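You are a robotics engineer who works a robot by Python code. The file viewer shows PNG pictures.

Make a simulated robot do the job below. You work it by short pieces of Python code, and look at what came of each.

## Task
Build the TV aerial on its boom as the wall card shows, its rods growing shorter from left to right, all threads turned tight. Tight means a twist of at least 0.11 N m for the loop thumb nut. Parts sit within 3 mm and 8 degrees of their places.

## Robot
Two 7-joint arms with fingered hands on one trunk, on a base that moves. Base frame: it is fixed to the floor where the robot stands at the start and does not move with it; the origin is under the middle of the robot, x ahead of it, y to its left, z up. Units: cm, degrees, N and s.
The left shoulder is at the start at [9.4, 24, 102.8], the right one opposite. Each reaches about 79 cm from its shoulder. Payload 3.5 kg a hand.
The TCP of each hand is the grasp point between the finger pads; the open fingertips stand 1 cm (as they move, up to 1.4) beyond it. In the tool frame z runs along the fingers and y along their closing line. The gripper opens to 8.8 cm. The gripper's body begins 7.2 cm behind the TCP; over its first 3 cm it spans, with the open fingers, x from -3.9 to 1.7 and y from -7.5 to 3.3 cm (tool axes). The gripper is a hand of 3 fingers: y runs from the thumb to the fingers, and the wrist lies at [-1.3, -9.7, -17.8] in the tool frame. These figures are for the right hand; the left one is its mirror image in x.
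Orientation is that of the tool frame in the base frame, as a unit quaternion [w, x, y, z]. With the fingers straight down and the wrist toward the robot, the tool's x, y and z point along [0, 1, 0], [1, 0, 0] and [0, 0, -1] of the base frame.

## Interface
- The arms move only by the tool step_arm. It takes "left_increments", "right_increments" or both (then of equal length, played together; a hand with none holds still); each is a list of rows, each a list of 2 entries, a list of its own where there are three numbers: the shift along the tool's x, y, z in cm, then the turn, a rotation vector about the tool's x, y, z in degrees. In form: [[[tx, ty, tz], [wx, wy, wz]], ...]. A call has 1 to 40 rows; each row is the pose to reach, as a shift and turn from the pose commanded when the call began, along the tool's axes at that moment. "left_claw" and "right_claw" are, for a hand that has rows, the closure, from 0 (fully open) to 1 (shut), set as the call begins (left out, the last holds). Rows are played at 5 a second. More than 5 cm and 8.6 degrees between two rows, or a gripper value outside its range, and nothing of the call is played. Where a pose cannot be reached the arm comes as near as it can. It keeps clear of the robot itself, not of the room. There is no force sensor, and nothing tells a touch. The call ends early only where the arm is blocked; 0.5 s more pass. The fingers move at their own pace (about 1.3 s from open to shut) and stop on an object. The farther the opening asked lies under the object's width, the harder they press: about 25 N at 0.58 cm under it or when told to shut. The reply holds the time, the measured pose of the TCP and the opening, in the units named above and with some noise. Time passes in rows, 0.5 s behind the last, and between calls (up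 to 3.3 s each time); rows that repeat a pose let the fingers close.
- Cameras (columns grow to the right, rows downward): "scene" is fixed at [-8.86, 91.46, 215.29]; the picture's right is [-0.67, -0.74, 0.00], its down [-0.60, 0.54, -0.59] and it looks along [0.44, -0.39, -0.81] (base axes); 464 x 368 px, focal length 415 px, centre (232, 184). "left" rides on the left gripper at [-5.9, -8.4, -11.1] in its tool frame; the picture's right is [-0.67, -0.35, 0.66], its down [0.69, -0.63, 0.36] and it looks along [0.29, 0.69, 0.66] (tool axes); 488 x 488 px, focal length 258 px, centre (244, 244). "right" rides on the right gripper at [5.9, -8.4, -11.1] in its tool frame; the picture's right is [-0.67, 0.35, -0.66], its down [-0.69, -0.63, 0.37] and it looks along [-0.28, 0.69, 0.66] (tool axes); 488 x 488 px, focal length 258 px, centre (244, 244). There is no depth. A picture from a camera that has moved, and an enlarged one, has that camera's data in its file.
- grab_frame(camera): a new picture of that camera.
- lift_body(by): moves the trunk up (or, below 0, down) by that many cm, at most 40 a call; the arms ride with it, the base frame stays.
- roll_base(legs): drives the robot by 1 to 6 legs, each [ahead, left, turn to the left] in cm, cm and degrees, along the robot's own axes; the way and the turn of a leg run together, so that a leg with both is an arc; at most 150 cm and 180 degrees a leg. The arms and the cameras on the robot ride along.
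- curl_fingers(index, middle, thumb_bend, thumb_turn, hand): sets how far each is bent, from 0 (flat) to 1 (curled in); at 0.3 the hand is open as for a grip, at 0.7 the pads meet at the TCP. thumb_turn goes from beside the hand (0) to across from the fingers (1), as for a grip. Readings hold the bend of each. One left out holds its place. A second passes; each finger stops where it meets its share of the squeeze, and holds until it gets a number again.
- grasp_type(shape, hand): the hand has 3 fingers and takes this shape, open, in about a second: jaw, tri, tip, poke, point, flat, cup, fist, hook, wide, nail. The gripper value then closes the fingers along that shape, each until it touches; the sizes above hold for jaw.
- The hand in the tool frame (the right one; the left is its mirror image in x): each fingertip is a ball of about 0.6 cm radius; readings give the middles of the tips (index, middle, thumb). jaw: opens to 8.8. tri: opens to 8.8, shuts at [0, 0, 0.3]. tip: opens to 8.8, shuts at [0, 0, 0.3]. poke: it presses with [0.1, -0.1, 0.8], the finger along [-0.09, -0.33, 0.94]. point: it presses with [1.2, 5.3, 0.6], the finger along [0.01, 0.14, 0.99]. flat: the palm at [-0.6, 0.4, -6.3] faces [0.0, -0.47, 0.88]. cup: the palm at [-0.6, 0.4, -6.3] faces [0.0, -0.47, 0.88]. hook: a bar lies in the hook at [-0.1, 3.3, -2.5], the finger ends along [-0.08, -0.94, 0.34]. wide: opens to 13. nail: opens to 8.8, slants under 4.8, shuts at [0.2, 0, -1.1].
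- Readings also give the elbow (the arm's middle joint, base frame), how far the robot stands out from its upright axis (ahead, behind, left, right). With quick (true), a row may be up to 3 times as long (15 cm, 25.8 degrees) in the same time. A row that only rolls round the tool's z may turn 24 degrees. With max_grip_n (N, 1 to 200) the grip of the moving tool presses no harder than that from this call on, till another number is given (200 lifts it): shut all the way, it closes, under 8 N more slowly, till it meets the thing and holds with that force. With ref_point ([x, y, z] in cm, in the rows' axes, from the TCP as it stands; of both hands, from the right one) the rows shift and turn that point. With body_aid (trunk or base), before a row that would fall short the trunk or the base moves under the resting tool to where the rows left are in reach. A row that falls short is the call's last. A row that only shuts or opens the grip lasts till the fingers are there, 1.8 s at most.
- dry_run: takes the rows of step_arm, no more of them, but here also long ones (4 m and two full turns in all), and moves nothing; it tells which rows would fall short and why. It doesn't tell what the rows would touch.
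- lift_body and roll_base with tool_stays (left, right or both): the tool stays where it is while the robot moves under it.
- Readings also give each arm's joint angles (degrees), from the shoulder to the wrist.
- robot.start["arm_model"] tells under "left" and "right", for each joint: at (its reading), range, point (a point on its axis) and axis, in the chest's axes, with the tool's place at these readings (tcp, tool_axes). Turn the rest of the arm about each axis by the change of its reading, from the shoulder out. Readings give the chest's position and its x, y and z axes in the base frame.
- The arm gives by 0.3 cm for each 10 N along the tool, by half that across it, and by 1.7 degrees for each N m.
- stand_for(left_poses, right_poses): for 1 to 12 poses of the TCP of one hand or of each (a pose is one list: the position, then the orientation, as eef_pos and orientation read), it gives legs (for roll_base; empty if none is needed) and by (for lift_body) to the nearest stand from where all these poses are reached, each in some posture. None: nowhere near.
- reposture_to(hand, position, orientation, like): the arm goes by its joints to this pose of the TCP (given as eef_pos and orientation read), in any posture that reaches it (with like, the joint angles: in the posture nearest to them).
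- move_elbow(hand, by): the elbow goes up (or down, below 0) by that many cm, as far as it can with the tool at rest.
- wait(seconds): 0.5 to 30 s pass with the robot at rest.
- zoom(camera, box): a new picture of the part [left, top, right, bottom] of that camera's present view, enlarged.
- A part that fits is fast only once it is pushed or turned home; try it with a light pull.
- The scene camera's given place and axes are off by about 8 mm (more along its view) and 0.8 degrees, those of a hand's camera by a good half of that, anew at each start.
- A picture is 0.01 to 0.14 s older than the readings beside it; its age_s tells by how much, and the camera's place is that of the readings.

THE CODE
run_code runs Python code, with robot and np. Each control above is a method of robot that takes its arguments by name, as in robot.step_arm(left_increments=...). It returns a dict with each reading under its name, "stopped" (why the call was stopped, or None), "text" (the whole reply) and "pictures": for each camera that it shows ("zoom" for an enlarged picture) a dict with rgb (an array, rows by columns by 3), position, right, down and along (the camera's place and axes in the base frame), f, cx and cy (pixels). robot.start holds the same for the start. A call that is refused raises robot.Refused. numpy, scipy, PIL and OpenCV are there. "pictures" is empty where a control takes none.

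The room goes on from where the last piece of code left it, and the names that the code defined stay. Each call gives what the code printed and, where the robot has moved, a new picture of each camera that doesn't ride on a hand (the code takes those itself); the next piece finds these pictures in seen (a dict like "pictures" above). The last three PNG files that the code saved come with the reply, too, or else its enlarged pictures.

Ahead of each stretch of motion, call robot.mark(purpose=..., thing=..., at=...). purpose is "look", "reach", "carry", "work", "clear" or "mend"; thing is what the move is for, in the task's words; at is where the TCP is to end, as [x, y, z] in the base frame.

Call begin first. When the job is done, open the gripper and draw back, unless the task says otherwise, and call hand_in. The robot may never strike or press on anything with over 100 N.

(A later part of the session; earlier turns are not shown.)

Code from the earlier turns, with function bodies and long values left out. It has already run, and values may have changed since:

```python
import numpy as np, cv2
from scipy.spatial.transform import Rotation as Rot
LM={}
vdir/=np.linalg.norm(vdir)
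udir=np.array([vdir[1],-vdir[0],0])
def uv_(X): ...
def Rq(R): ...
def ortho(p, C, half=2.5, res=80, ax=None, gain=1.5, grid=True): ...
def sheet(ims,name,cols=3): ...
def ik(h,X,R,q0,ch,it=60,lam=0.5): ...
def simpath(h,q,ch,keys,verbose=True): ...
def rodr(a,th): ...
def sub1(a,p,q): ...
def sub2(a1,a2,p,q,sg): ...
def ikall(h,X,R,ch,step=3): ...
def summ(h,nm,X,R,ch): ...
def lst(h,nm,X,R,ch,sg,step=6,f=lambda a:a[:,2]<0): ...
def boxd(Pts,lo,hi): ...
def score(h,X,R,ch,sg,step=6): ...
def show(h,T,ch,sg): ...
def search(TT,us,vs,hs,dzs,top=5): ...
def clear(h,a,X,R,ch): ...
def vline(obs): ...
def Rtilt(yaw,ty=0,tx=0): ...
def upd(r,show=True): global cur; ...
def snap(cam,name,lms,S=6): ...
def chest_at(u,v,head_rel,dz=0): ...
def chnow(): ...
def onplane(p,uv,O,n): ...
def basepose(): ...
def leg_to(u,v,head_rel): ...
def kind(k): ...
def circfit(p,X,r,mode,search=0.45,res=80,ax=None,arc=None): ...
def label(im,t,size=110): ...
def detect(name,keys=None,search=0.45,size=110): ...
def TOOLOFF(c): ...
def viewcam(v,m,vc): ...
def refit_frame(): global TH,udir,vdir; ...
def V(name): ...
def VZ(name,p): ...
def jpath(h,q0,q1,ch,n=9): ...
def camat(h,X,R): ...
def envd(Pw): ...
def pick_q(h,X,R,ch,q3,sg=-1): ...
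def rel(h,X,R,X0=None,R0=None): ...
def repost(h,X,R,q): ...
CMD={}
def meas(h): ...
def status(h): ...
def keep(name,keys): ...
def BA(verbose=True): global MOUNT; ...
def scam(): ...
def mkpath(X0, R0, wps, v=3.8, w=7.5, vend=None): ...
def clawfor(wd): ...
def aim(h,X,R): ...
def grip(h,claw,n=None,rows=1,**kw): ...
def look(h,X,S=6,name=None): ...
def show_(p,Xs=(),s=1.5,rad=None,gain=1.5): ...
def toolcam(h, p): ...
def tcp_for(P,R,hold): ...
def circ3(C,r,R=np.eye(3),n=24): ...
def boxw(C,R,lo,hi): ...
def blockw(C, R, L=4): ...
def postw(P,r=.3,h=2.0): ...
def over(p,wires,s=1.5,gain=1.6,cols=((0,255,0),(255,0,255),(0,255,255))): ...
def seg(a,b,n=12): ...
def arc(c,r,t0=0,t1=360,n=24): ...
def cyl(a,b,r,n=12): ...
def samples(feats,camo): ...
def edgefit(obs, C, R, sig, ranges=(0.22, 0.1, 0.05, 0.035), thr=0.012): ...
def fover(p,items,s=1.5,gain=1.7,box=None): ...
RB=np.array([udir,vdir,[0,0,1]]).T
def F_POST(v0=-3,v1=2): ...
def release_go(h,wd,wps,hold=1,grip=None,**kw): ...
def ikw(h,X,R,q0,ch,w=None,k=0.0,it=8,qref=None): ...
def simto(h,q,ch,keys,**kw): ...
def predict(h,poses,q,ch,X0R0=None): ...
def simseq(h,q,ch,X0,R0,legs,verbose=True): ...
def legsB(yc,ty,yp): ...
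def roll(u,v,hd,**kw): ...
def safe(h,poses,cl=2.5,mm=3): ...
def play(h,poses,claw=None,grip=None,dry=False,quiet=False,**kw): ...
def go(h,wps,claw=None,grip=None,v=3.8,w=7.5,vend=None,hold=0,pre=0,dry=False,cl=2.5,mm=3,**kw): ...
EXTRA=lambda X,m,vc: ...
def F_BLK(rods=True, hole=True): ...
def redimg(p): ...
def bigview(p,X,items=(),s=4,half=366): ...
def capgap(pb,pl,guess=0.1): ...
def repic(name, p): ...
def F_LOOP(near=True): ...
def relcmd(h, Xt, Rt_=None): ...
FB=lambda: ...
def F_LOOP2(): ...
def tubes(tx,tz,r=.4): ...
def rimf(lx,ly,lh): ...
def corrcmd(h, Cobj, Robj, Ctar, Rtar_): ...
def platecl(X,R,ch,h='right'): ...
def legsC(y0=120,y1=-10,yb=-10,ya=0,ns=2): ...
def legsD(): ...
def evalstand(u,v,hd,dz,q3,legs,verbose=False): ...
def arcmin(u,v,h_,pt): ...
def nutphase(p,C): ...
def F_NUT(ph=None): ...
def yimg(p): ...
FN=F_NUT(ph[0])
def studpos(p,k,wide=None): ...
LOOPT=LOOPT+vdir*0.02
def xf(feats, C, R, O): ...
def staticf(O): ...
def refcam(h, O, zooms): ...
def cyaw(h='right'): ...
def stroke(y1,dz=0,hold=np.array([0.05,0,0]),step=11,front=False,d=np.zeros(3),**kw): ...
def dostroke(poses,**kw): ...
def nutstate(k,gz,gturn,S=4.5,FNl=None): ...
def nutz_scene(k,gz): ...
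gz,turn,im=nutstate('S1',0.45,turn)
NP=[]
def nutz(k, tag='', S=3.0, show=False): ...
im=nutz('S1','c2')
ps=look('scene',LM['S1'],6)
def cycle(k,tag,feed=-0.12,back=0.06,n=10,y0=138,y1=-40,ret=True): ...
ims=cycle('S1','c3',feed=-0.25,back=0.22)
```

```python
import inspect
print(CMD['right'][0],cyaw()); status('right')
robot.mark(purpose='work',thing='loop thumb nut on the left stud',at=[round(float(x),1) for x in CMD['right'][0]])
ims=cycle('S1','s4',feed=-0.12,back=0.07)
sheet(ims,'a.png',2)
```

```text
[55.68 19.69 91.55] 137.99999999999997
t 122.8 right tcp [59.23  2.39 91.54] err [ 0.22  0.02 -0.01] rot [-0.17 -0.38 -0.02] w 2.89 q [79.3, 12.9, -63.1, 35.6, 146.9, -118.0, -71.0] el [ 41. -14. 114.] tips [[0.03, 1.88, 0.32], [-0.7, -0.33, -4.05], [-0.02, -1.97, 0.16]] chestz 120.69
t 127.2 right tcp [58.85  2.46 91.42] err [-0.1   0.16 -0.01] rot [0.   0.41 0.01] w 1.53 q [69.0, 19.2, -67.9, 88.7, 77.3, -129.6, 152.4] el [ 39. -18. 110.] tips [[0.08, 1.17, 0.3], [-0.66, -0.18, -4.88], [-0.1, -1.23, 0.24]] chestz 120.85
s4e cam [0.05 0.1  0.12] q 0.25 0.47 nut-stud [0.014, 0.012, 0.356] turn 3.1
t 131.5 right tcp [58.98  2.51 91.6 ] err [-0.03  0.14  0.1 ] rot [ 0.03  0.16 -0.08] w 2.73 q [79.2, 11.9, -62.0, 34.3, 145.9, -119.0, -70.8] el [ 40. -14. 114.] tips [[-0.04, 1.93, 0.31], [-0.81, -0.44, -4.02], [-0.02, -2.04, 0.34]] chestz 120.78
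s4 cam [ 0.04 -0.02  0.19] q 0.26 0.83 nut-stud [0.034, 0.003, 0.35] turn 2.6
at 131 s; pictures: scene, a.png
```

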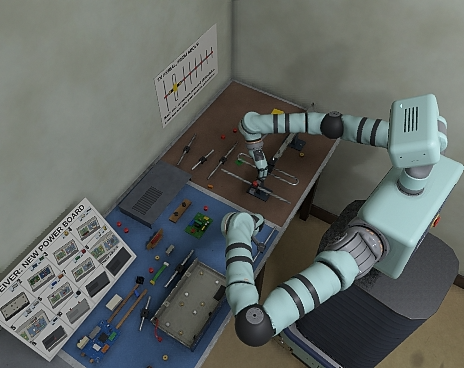

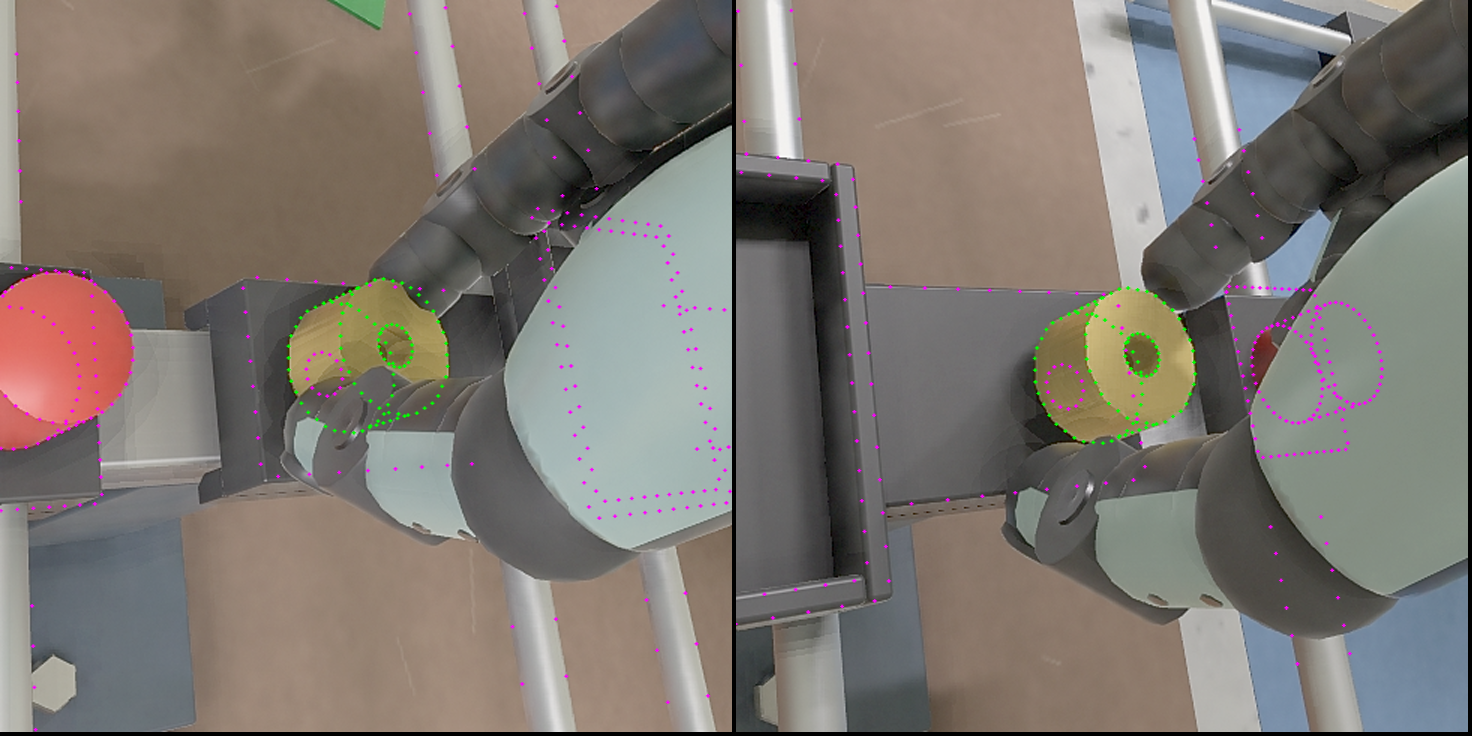

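```python
for t_,k_,ps_,C_,R_,b_ in NP: print(t_,(b_[0]-C_)[2].round(3),np.degrees(np.arctan2(b_[1][:,0]@vdir,b_[1][:,0]@udir)).round(1))
ims=cycle('S1','s5',feed=-0.12,back=0.07)
sheet(ims,'a.png',2)
```

```text
c2 0.425 -0.8
c3e 0.412 7.2
c3 0.4 -2.9
s4e 0.356 3.1
s4 0.35 2.6
t 135.9 right tcp [58.95  2.31 91.32] err [ 0.01  0.01 -0.06] rot [-0.09  0.35  0.01] w 1.34 q [66.2, 17.9, -64.4, 88.5, 75.1, -132.3, 151.2] el [ 38. -18. 108.] tips [[-0.01, 1.28, 0.24], [-0.76, -0.22, -4.85], [-0.07, -1.18, 0.15]] chestz 120.84
s5e cam [-0.1   0.07  0.04] q 0.24 0.53 nut-stud [0.016, 0.012, 0.313] turn 5.5
t 140.0 right tcp [59.09  2.5  91.42] err [ 0.08  0.12 -0.03] rot [-0.19 -0.12 -0.18] w 2.83 q [78.6, 12.0, -60.4, 34.8, 144.9, -119.5, -70.6] el [ 40. -14. 114.] tips [[0.03, 2.04, 0.26], [-0.75, -0.33, -4.08], [0.04, -1.99, 0.16]] chestz 120.69
s5 cam [ 0.08 -0.06  0.08] q 0.27 0.83 nut-stud [0.033, 0.002, 0.305] turn 2.1
at 140 s; pictures: scene, a.png
```

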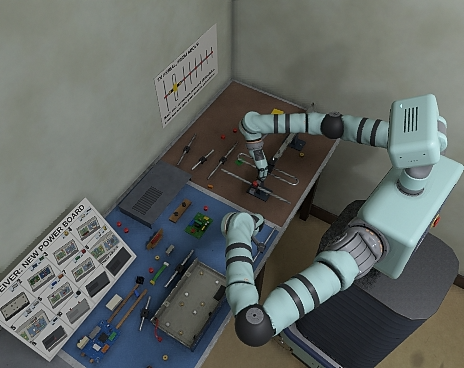

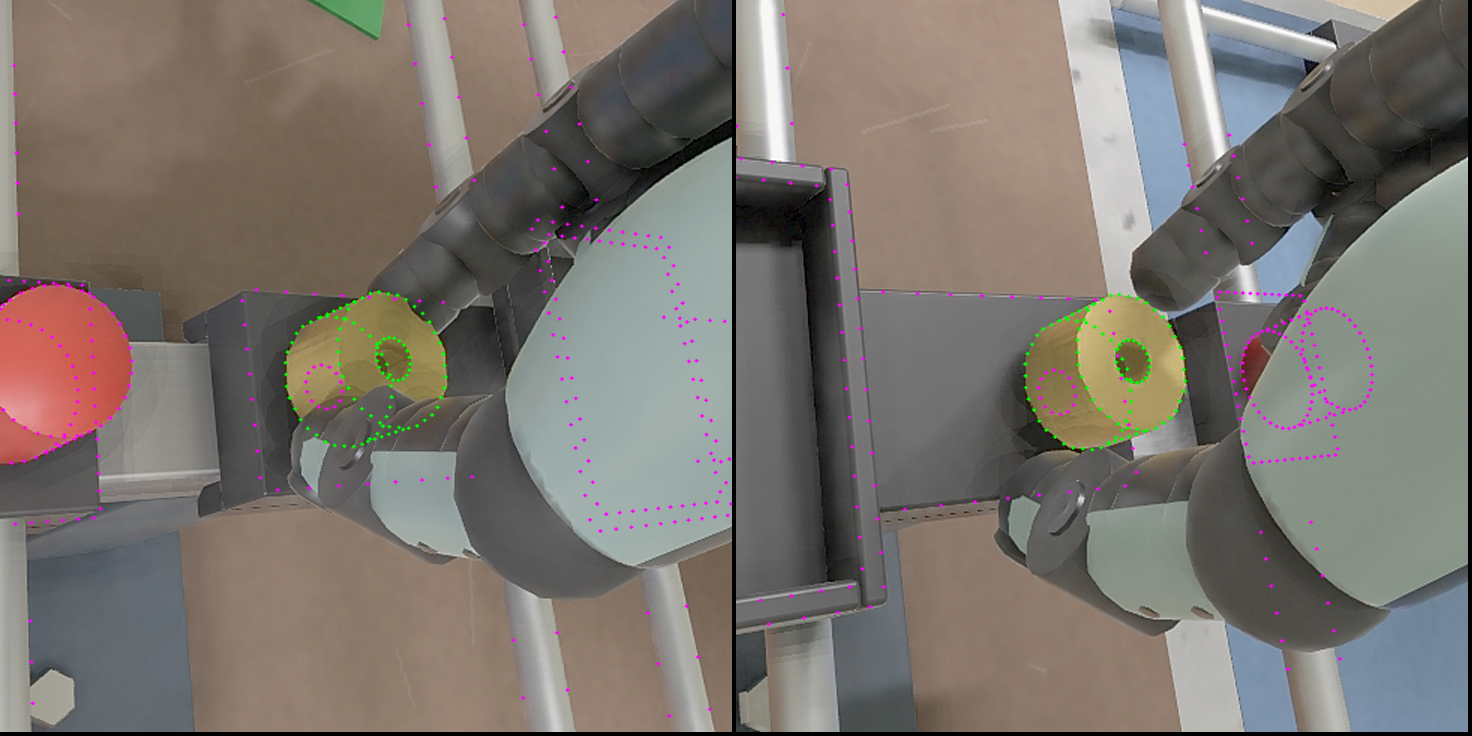

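```python
ims=cycle('S1','s6',feed=-0.10,back=0.06)
z_=(NP[-1][5][0]-NP[-1][3])[2]
if z_<0.28: ims+=cycle('S1','s7',feed=-0.10,back=0.07)
sheet(ims,'a.png',2)
```

```text
t 144.2 right tcp [58.83  2.15 91.4 ] err [-0.12 -0.15  0.05] rot [ 0.06  0.32 -0.08] w 1.19 q [70.1, 20.0, -69.2, 89.0, 78.1, -128.3, 152.7] el [ 39. -19. 110.] tips [[0.03, 1.07, 0.31], [-0.62, -0.21, -4.92], [0.04, -1.15, 0.17]] chestz 120.86
s6e cam [ 0.09 -0.   -0.31] q 0.21 0.44 nut-stud [0.036, 0.021, 0.215] turn 12.3
t 148.5 right tcp [59.06  2.38 91.49] err [0.06 0.01 0.08] rot [-0.13 -0.22 -0.18] w 2.79 q [79.1, 11.9, -62.3, 34.0, 146.2, -118.8, -71.7] el [ 40. -13. 114.] tips [[0.1, 2.01, 0.43], [-0.62, -0.33, -3.95], [-0.03, -2.05, 0.23]] chestz 120.78
s6 cam [ 0.16 -0.2   0.05] q 0.27 0.87 nut-stud [0.034, 0.001, 0.268] turn -7.6
t 152.9 right tcp [58.88  2.28 91.37] err [-0.07 -0.02  0.06] rot [ 0.16 -0.03  0.01] w 1.27 q [67.5, 18.6, -65.7, 88.7, 76.7, -131.7, 152.0] el [ 38. -18. 109.] tips [[-0.02, 1.07, 0.28], [-0.63, -0.21, -4.98], [-0.12, -1.33, 0.21]] chestz 120.75
s7e cam [ 0.11  0.19 -0.05] q 0.23 0.54 nut-stud [0.001, 0.006, 0.254] turn 9.5
t 157.0 right tcp [59.15  2.45 91.38] err [0.14 0.07 0.  ] rot [ 0.    0.   -0.08] w 2.58 q [78.8, 11.7, -61.0, 34.1, 145.0, -119.3, -71.0] el [ 40. -14. 114.] tips [[-0.1, 1.94, 0.37], [-0.74, -0.36, -4.02], [-0.04, -2.13, 0.27]] chestz 120.86
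s7 cam [ 0.02 -0.17  0.02] q 0.26 0.87 nut-stud [0.02, -0.003, 0.244] turn 7.6
at 157 s; pictures: scene, a.png
```

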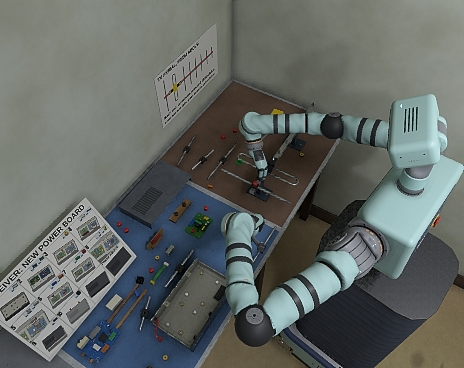

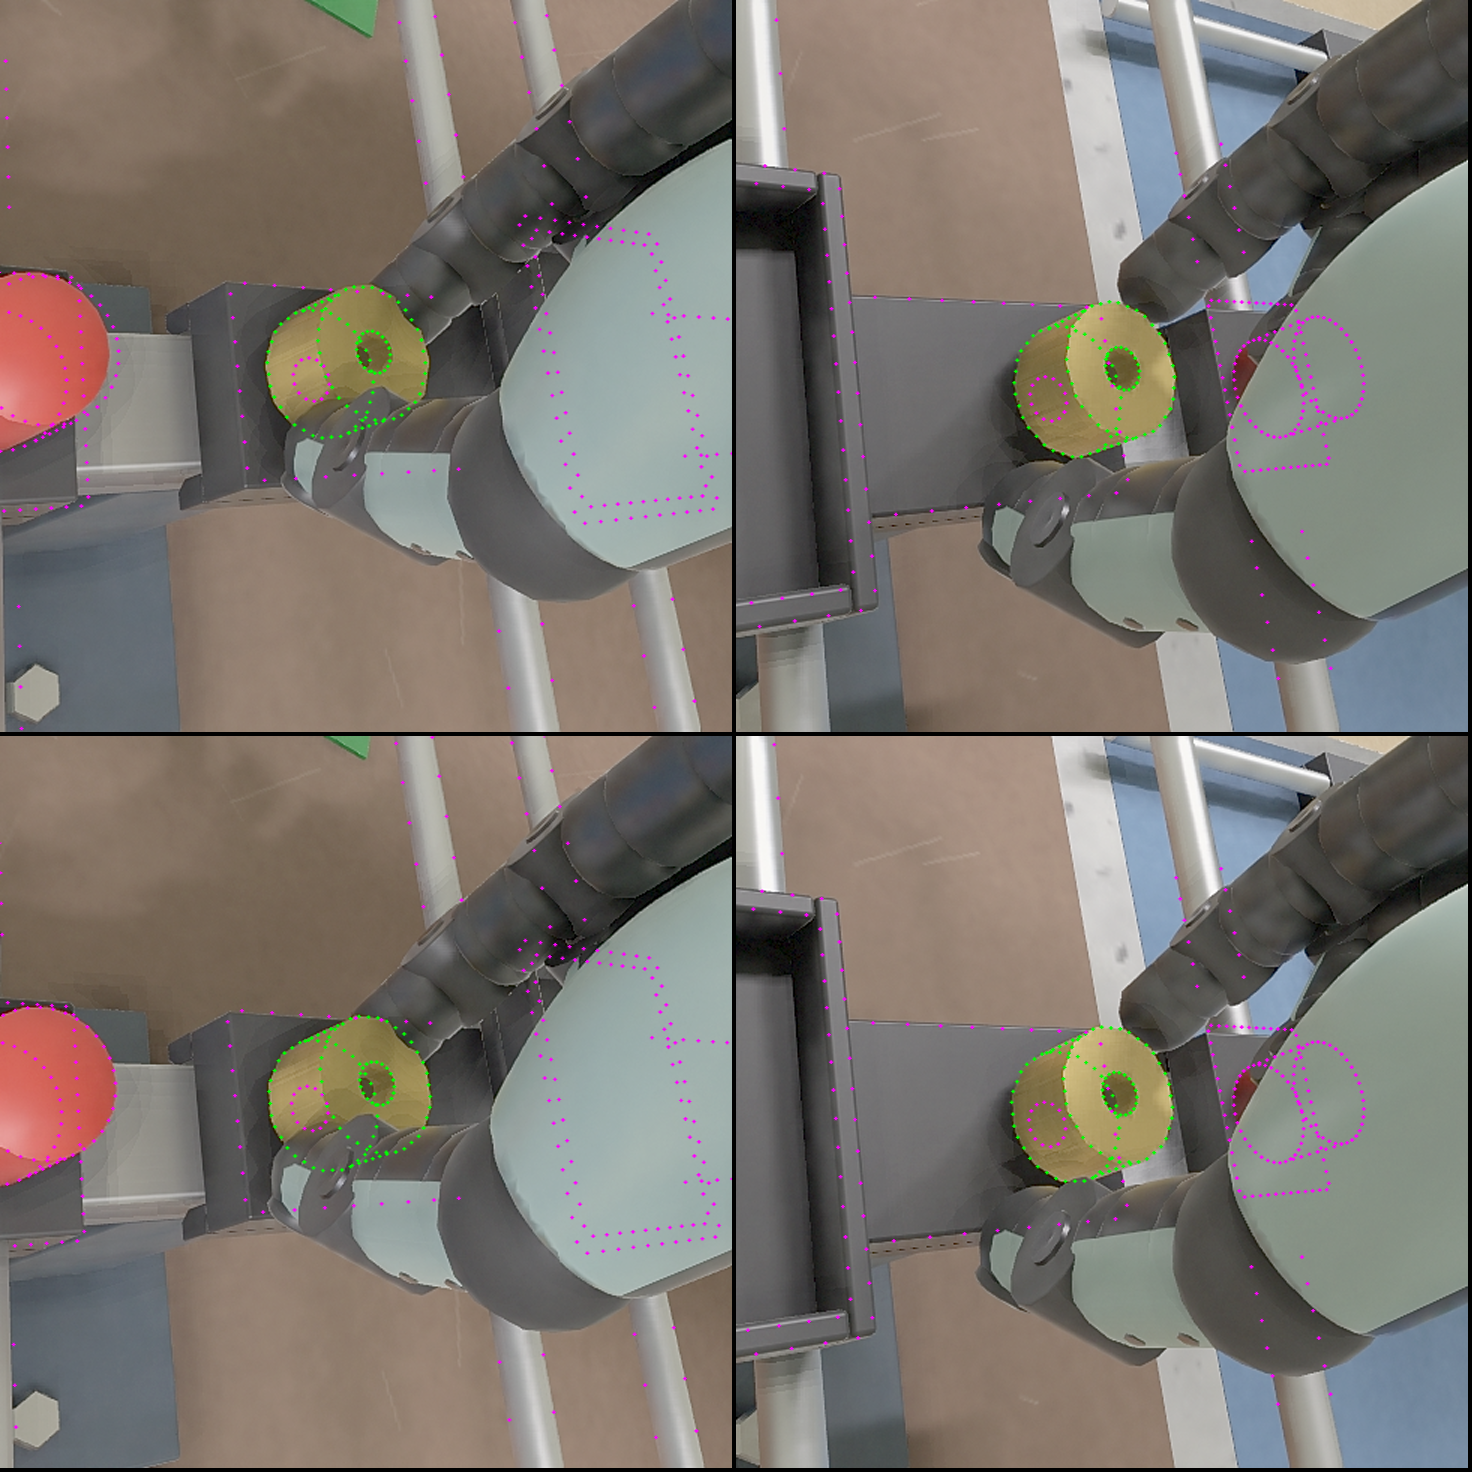

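```python
ims=cycle('S1','s8',feed=-0.08,back=0.06,n=18)
sheet(ims,'a.png',2)
```

```text
t 161.0 right tcp [59.01  2.31 91.23] err [ 0.07  0.01 -0.07] rot [-0.09  0.35  0.01] w 0.92 q [71.0, 20.2, -70.5, 89.0, 78.6, -127.5, 153.4] el [ 38. -19. 111.] tips [[0.23, 1.13, 0.34], [-0.75, -0.18, -4.85], [-0.04, -1.19, 0.3]] chestz 120.82
s8e cam [-0.04 -0.    0.1 ] q 0.24 0.53 nut-stud [0.014, 0.01, 0.21] turn 12.0
t 165.3 right tcp [59.07  2.45 91.37] err [0.06 0.08 0.01] rot [-0.39 -0.25 -0.34] w 2.71 q [79.2, 12.0, -62.8, 33.9, 146.8, -118.6, -72.0] el [ 40. -14. 114.] tips [[-0.09, 2.0, 0.32], [-0.66, -0.25, -4.01], [0.04, -2.01, 0.27]] chestz 120.83
s8 cam [ 0.05 -0.14  0.05] q 0.26 0.84 nut-stud [0.033, 0.002, 0.213] turn -15.6
at 165 s; pictures: scene, a.png
```

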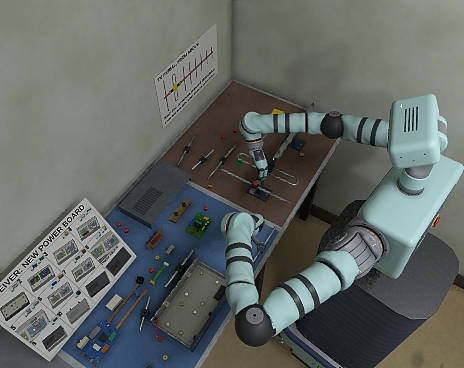

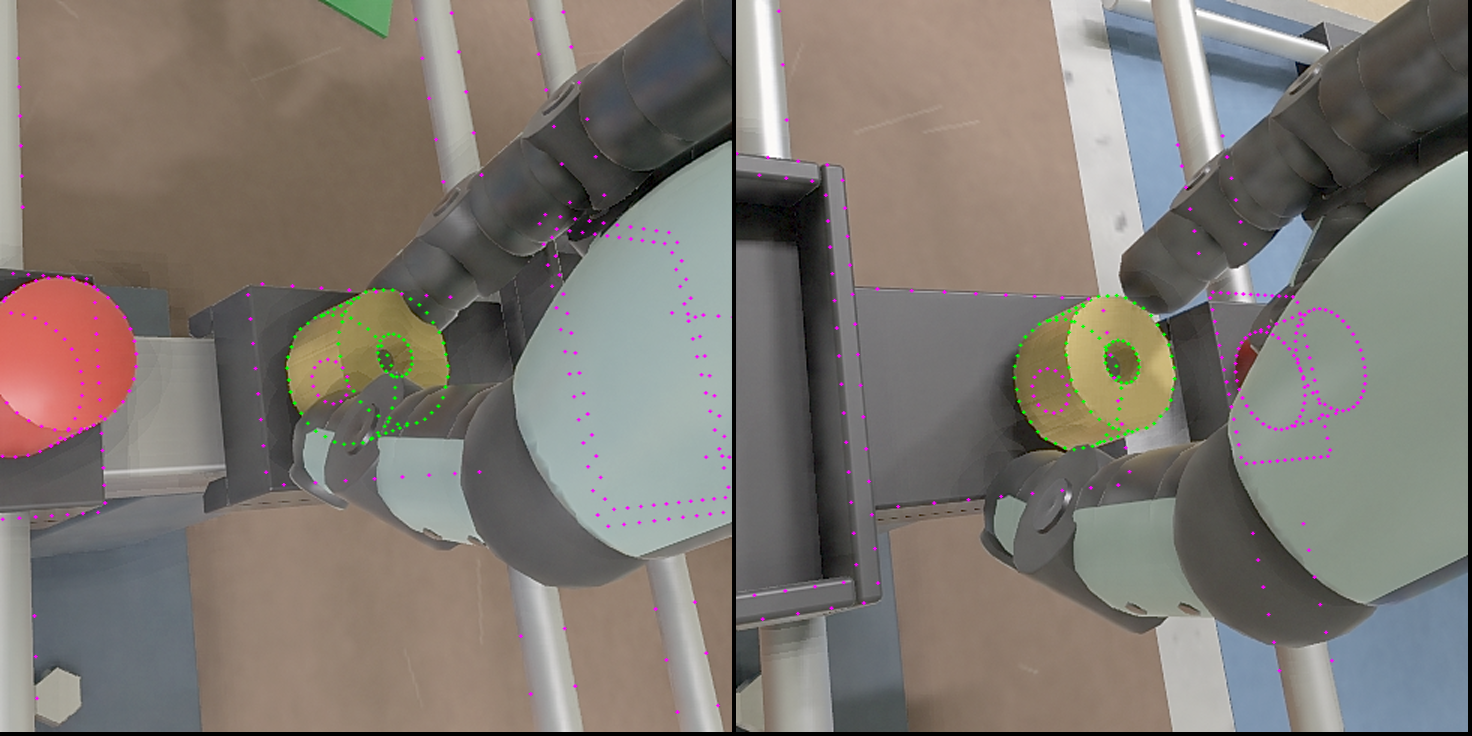

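```python
ims=cycle('S1','s9',feed=-0.07,back=0.06,n=18)
sheet(ims,'a.png',2)
```

```text
t 169.8 right tcp [58.95  2.31 91.28] err [ 0.01  0.01 -0.01] rot [-0.22  0.13  0.17] w 1.07 q [68.1, 18.8, -66.9, 88.5, 76.5, -130.5, 152.2] el [ 38. -19. 109.] tips [[0.21, 1.15, 0.32], [-0.69, -0.17, -4.84], [-0.26, -1.24, 0.19]] chestz 120.92
s9e cam [0.05 0.14 0.02] q 0.25 0.59 nut-stud [0.0, 0.007, 0.192] turn 5.9
t 174.0 right tcp [59.2   2.52 91.39] err [0.19 0.14 0.04] rot [-0.19 -0.12 -0.34] w 2.77 q [78.9, 11.7, -61.5, 33.9, 145.5, -119.1, -71.4] el [ 40. -13. 114.] tips [[-0.06, 2.01, 0.27], [-0.79, -0.3, -4.01], [0.05, -2.02, 0.32]] chestz 120.87
s9 cam [ 0.07 -0.04 -0.06] q 0.24 0.85 nut-stud [0.048, 0.006, 0.184] turn 9.1
at 174 s; pictures: scene, a.png
```

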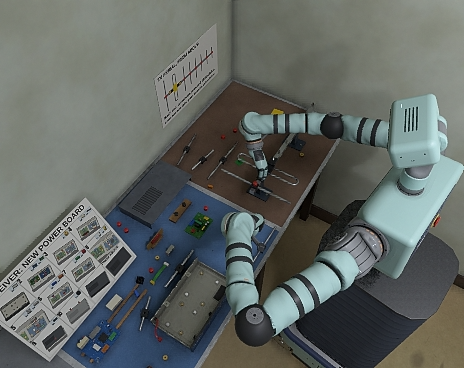

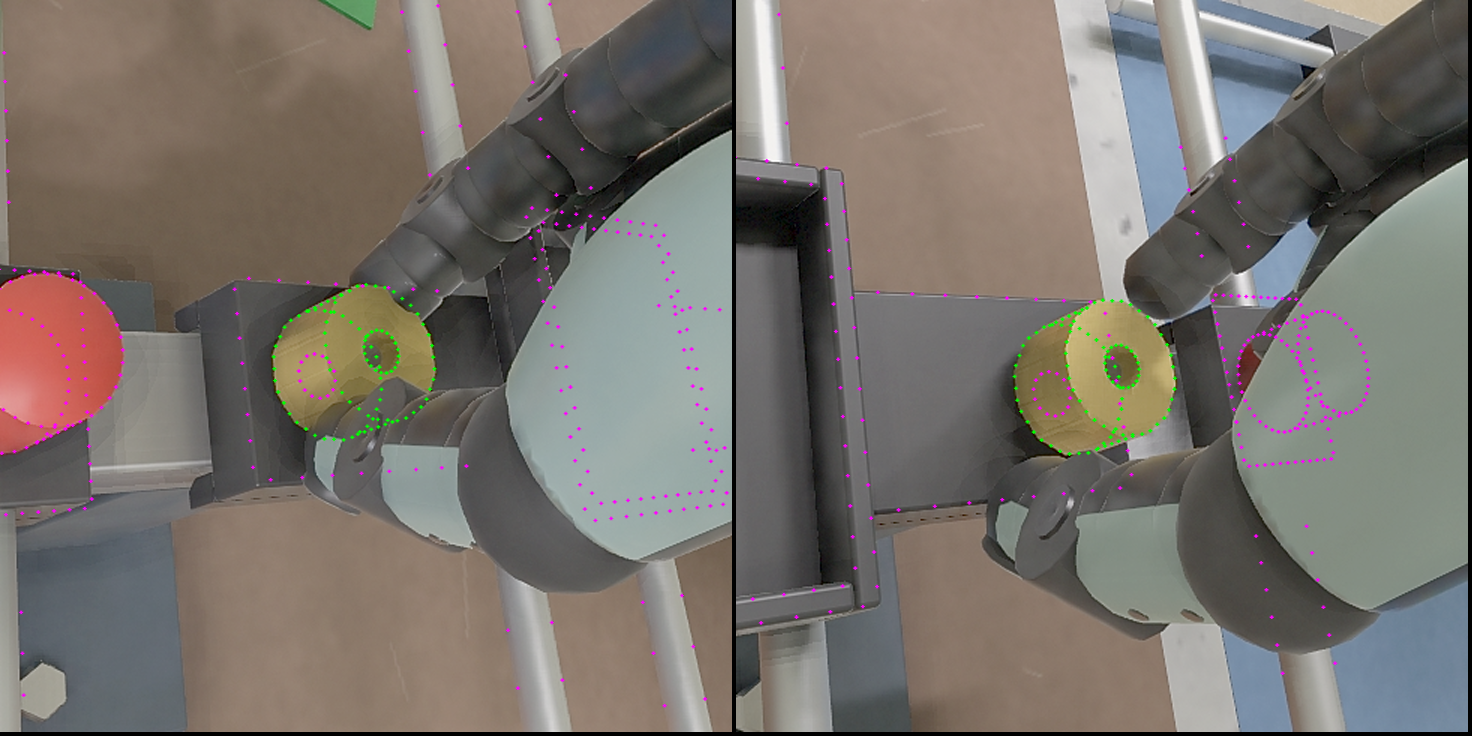

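```python
import cv2
def common(p,box=(200,150,330,280),S=5):
    # resample a hand-camera zoom to a fixed crop of the base picture
    xs=np.arange(box[0],box[2],1/S); ys=np.arange(box[1],box[3],1/S); U,Vv=np.meshgrid(xs,ys)
    mx=((U-244)/258*p['f']+p['cx']).astype(np.float32); my=((Vv-244)/258*p['f']+p['cy']).astype(np.float32)
    return cv2.remap(np.ascontiguousarray(p['rgb']),mx,my,cv2.INTER_CUBIC)
p=NP[-2][2][0]; print(p['f'],p['cx'],p['cy'],p['rgb'].shape)
c=((366-p['cx'])/p['f']*258+244,(366-p['cy'])/p['f']*258+244); print(c)
box=(c[0]-45,c[1]-45,c[0]+45,c[1]+45)
ims=[]
for t_,k_,ps_,C_,R_,b_ in NP:
    if t_ in('s6e','s7e','s8e','s9e'):
        im=np.clip(common(ps_[0],box,7).astype(float)*1.8,0,255).astype(np.uint8)
        im[::70,:]=(0,255,255); im[:,::70]=(0,255,255); ims.append(im)
sheet(ims,'a.png',2)
```

```text
775.4 296.3 104.5 (488, 488, 3)
(267.1913850915656, 331.009285530049)
at 174 s; pictures: a.png
```

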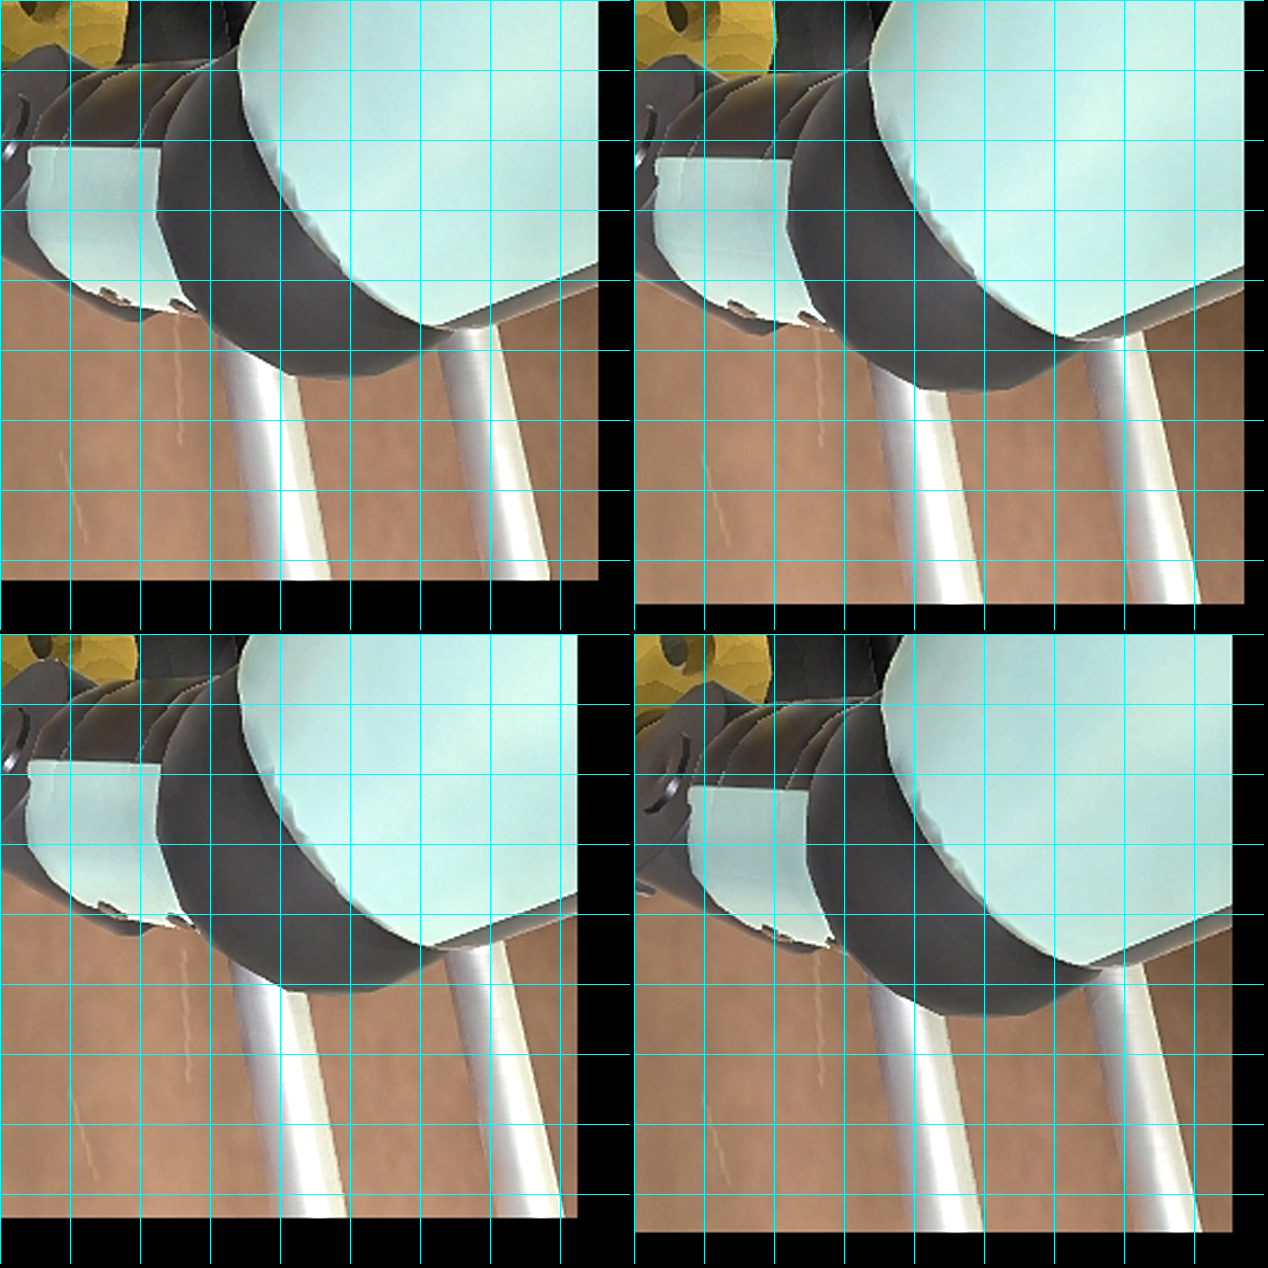

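```python
def nutph(k,n=2):
    out=[]
    for i in range(n):
        p=look('right',LM[k]+[0,0,.1],6)
        rs=[edgefit([(yimg(p),FN)],NP[-1][5][0],RB@Rot.from_euler('z',a,degrees=True).as_matrix(),[.1,.1,.1,.5,.5,8],ranges=(.2,.1,.05,.03,.02)) for a in(0,10,-10)]
        b=max(rs,key=lambda o:o[3]); tr=[np.degrees(np.arctan2(o[1][:,0]@vdir,o[1][:,0]@udir))%30 for o in rs]
        print('phase',np.round(tr,1),'q',[round(o[3],2) for o in rs],'top',np.round(nutphase(p,b[0]),3))
    return p,b
p,b=nutph('S1')
sheet([fover(p,[(FN,b[0],b[1])],gain=1.5),ortho(p,b[0],1.3,250,gain=1.5,grid=False)],'a.png',2)
```

```text
phase [ 8.7  9.4 10.7] q [np.float64(0.89), np.float64(0.89), np.float64(0.89)] top [13.59  0.88  0.01]
phase [ 8.8  9.7 10.6] q [np.float64(0.89), np.float64(0.88), np.float64(0.89)] top [13.67  0.88  0.01]
at 174 s; pictures: a.png
```

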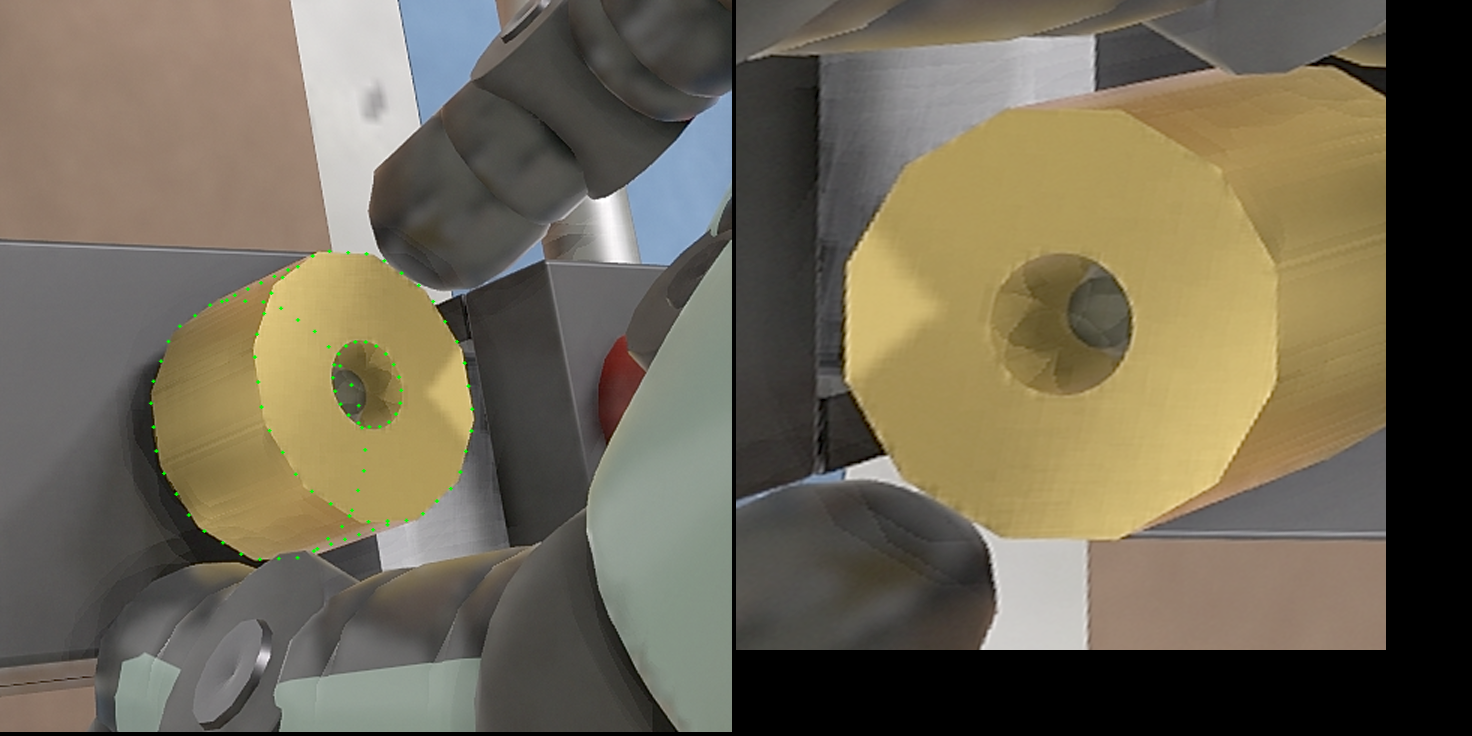

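```python
PH0=(p,b)
r=dostroke([CMD['right']]*3+stroke(93,0,step=9),claw=1.0,grip=22)
im=nutz('S1','t1e'); p1,b1=nutph('S1',1)
sheet([fover(p1,[(FN,b1[0],b1[1])],gain=1.5),ortho(p1,b1[0],1.3,250,gain=1.5,grid=False)],'a.png',2)
```

```text
t 177.1 right tcp [58.8   2.6  91.23] err [-0.23  0.26 -0.12] rot [-0.02  0.11 -0.34] w 1.02 q [69.6, 30.7, -63.2, 70.4, 123.8, -76.5, -37.9] el [ 38. -24. 112.] tips [[0.23, 0.97, 0.32], [-0.67, -0.16, -4.92], [-0.56, -1.07, 0.07]] chestz 120.91
t1e cam [-0.03 -0.16  0.08] q 0.31 0.62 nut-stud [-0.006, -0.006, 0.221] turn 3.9
phase [ 4.5  5.1 20. ] q [np.float64(0.67), np.float64(0.68), np.float64(0.71)] top [10.59  0.87  0.01]
at 177 s; pictures: scene, a.png
```

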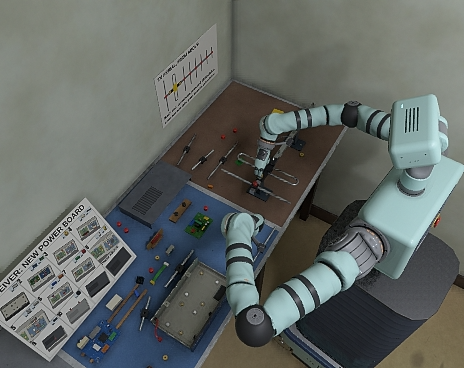

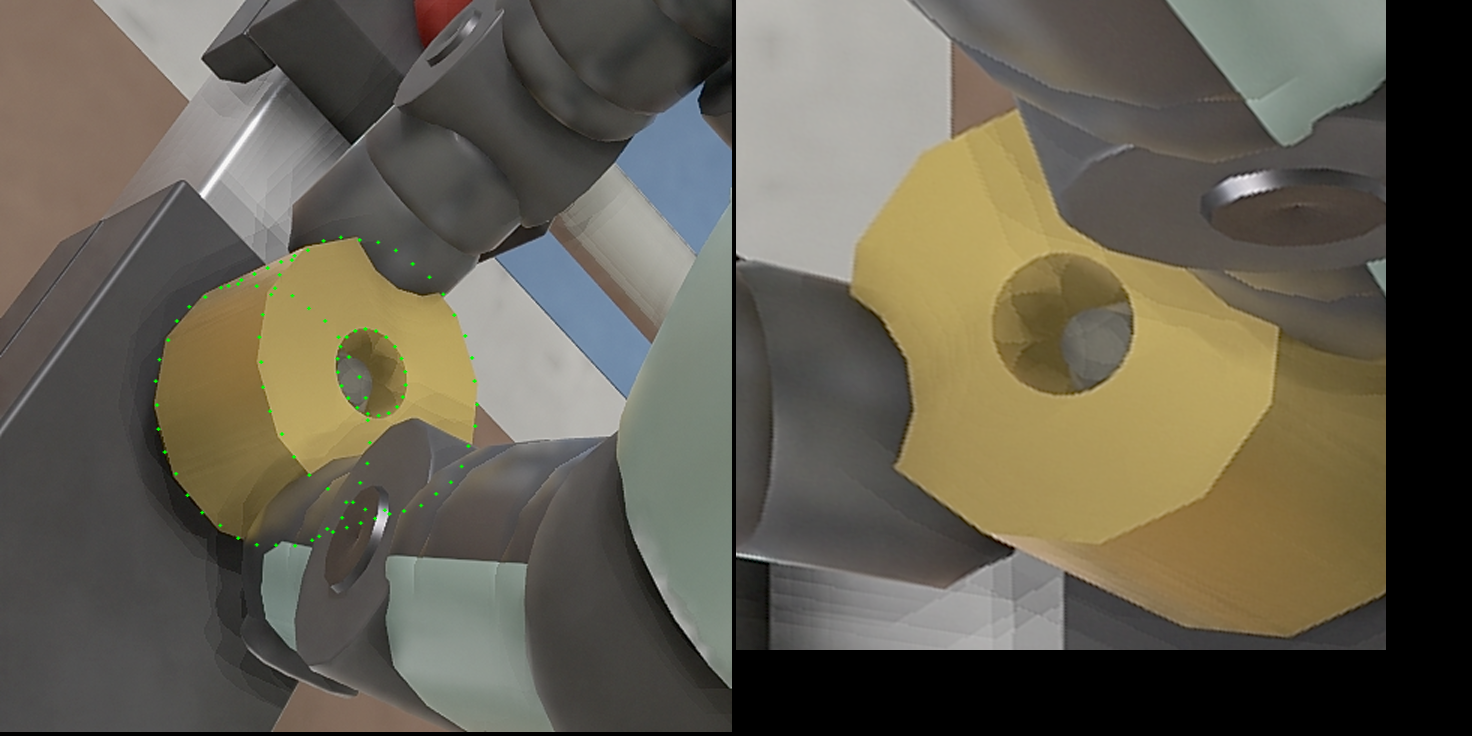

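```python
print(r['text'])
def campose(k='S1'):
    O=LM[k]; ps_=[look('right',O-[0,0,.3],3.0),look('right',LOOPT,2.0)]; F=staticf(O)
    C,R,x,q_=edgefit([(p,F) for p in ps_],O,RB,[.15,.15,.15,.15,.15,.15],ranges=(.2,.1,.05,.035))
    Xm,Rm=meas('right'); return (C-Xm)@Rm,Rm.T@R,ps_
cp1=campose(); print('stud in tool',cp1[0])
for t_,k_,ps_,C_,R_,b_ in NP:
    p=ps_[0]; A=np.stack([p['right'],p['down'],p['along']]); print(t_,'stud in camera',(A@(C_-p['position'])).round(3))
ims=[]
for t_,k_,ps_,C_,R_,b_ in NP:
    if t_ in('s7e','s8e','s9e','t1e'):
        im=np.clip(common(ps_[0],(185,230,275,320),7).astype(float)*1.8,0,255).astype(np.uint8)
        im[::70,:]=(0,255,255); im[:,::70]=(0,255,255); ims.append(im)
sheet(ims,'a.png',2)
```

```text
time_s: 177.1
left_eef_pos: [35.12, 42.67, 100.03]
left_orientation: [0.0, 0.987, 0.164, 0.002]
left_gripper_width: 2.87
left_shape: jaw
left_bend: [0.56, 0.56, 0.57, 1.0]
left_fingertips: [[-0.52, 2.06, 0.4], [0.94, 2.13, 0.37], [-0.01, -2.15, 0.25]]
left_joint angles: [32.6, 91.8, -34.5, 129.9, 127.2, -59.9, -25.3]
left_elbow: [9.33, 67.89, 122.41]
right_eef_pos: [55.41, 19.84, 91.23]
right_orientation: [-0.001, -0.178, 0.984, 0.0]
right_gripper_width: 1.02
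right_shape: tip
right_bend: [0.67, 1.0, 0.64, 1.0]
right_fingertips: [[0.23, 0.97, 0.32], [-0.67, -0.16, -4.92], [-0.56, -1.07, 0.07]]
right_joint angles: [69.6, 30.7, -63.2, 70.4, 123.8, -76.5, -37.9]
right_elbow: [43.08, -12.1, 111.84]
right joints allow a turn about the tool's z of: [150.0, -50.0]
trunk travel left (down, up): [-28.4, 17.1]
robot x, y, heading: [5.53, 13.35, 8.5]
stands out: [59.4, 25.7, 60.3, 37.6]
chest position: [5.32, 13.56, 120.91]
chest axes: [[0.9858, 0.1477, -0.0801], [-0.1483, 0.9889, -0.0015], [0.079, 0.0134, 0.9968]]
stud in tool [-0.05 -0.38 -0.28]
c2 stud in camera [-1.01  2.49 14.89]
c3e stud in camera [-0.92  2.5  14.87]
c3 stud in camera [-0.98  2.5  14.95]
s4e stud in camera [-0.91  2.56 14.89]
s4 stud in camera [-1.    2.45 14.83]
s5e stud in camera [-0.9   2.58 14.81]
s5 stud in camera [-0.96  2.44 14.83]
s6e stud in camera [-1.02  2.46 15.  ]
s6 stud in camera [-0.91  2.4  14.8 ]
s7e stud in camera [-0.91  2.53 14.73]
s7 stud in camera [-0.93  2.38 14.76]
s8e stud in camera [-0.92  2.47 14.73]
s8 stud in camera [-0.88  2.41 14.79]
s9e stud in camera [-0.91  2.51 14.71]
s9 stud in camera [-0.92  2.37 14.77]
t1e stud in camera [-0.83  2.65 14.75]
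at 177 s; pictures: a.png
```

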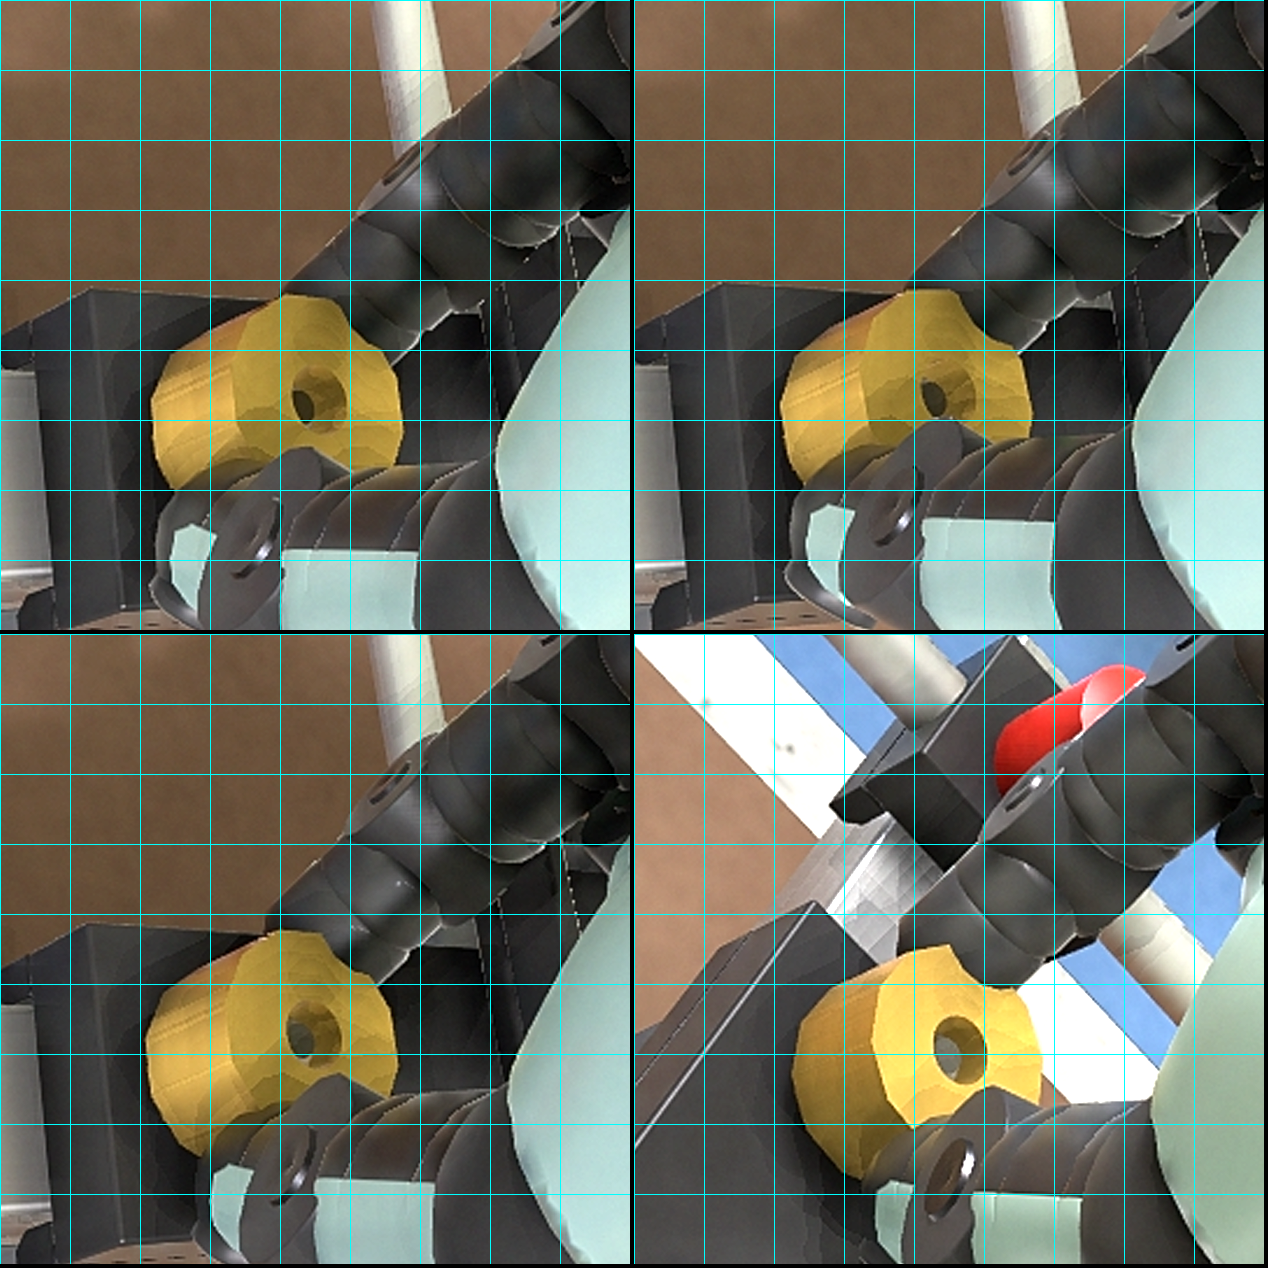

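```python
def incam(k='S1'):
    O=LM[k]; ps_=[look('right',O-[0,0,.3],3.0),look('right',LOOPT,2.0)]; F=staticf(O)
    C,R,x,q_=edgefit([(p,F) for p in ps_],O,RB,[.2,.2,.2,.5,.5,.5],ranges=(.2,.1,.05,.035,.03))
    p=ps_[0]; A=np.stack([p['right'],p['down'],p['along']])
    T=np.array([[-0.67,0.35,-0.66],[-0.69,-0.63,0.37],[-0.28,0.69,0.66]])
    return T.T@(A@(C-p['position']))+[5.9,-8.4,-11.1],A@R,ps_
def tips(n=6):
    a=[]
    for i in range(n):
        g=robot.grab_frame(camera='right')
        if 'right_fingertips' in g: a.append(g['right_fingertips'])
    return np.mean(a,0) if a else None
s0=incam(); print(s0[0],tips())
X0,R0=CMD['right']
r=play('right',[(X0-R0[:,0]*t,R0) for t in(.17,.34,.5,.5)])
s1=incam(); print(s1[0],'moved',s0[0]-s1[0],tips(),'rot',np.degrees(Rot.from_matrix(s1[1].T@s0[1]).as_rotvec()))
p2,b2=nutph('S1',1)
sheet([fover(p1,[],gain=1.5),fover(p2,[],gain=1.5),ortho(p1,b1[0],1.3,250,gain=1.5,grid=False),ortho(p2,b2[0],1.3,250,gain=1.5,grid=False)],'a.png',2)
```

```text
[ 0.5  -0.19  0.15] None
t 178.4 right tcp [60.01  2.55 91.28] err [ 0.48  0.18 -0.07] rot [ 0.27 -0.19  0.25] w 0.66 q [70.1, 30.0, -62.9, 68.8, 123.7, -76.5, -38.6] el [ 38. -24. 112.] tips [[0.19, 0.3, 0.06], [-0.67, -0.16, -4.92], [-0.17, 0.34, -0.32]] chestz 120.82
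[ 1.69 -0.28  0.07] moved [-1.19  0.09  0.08] None rot [-0.05 -0.25 -0.37]
phase [1.7 2.5 0.5] q [np.float64(0.86), np.float64(0.86), np.float64(0.86)] top [9.29 0.87 0.01]
at 178 s; pictures: scene, a.png
```

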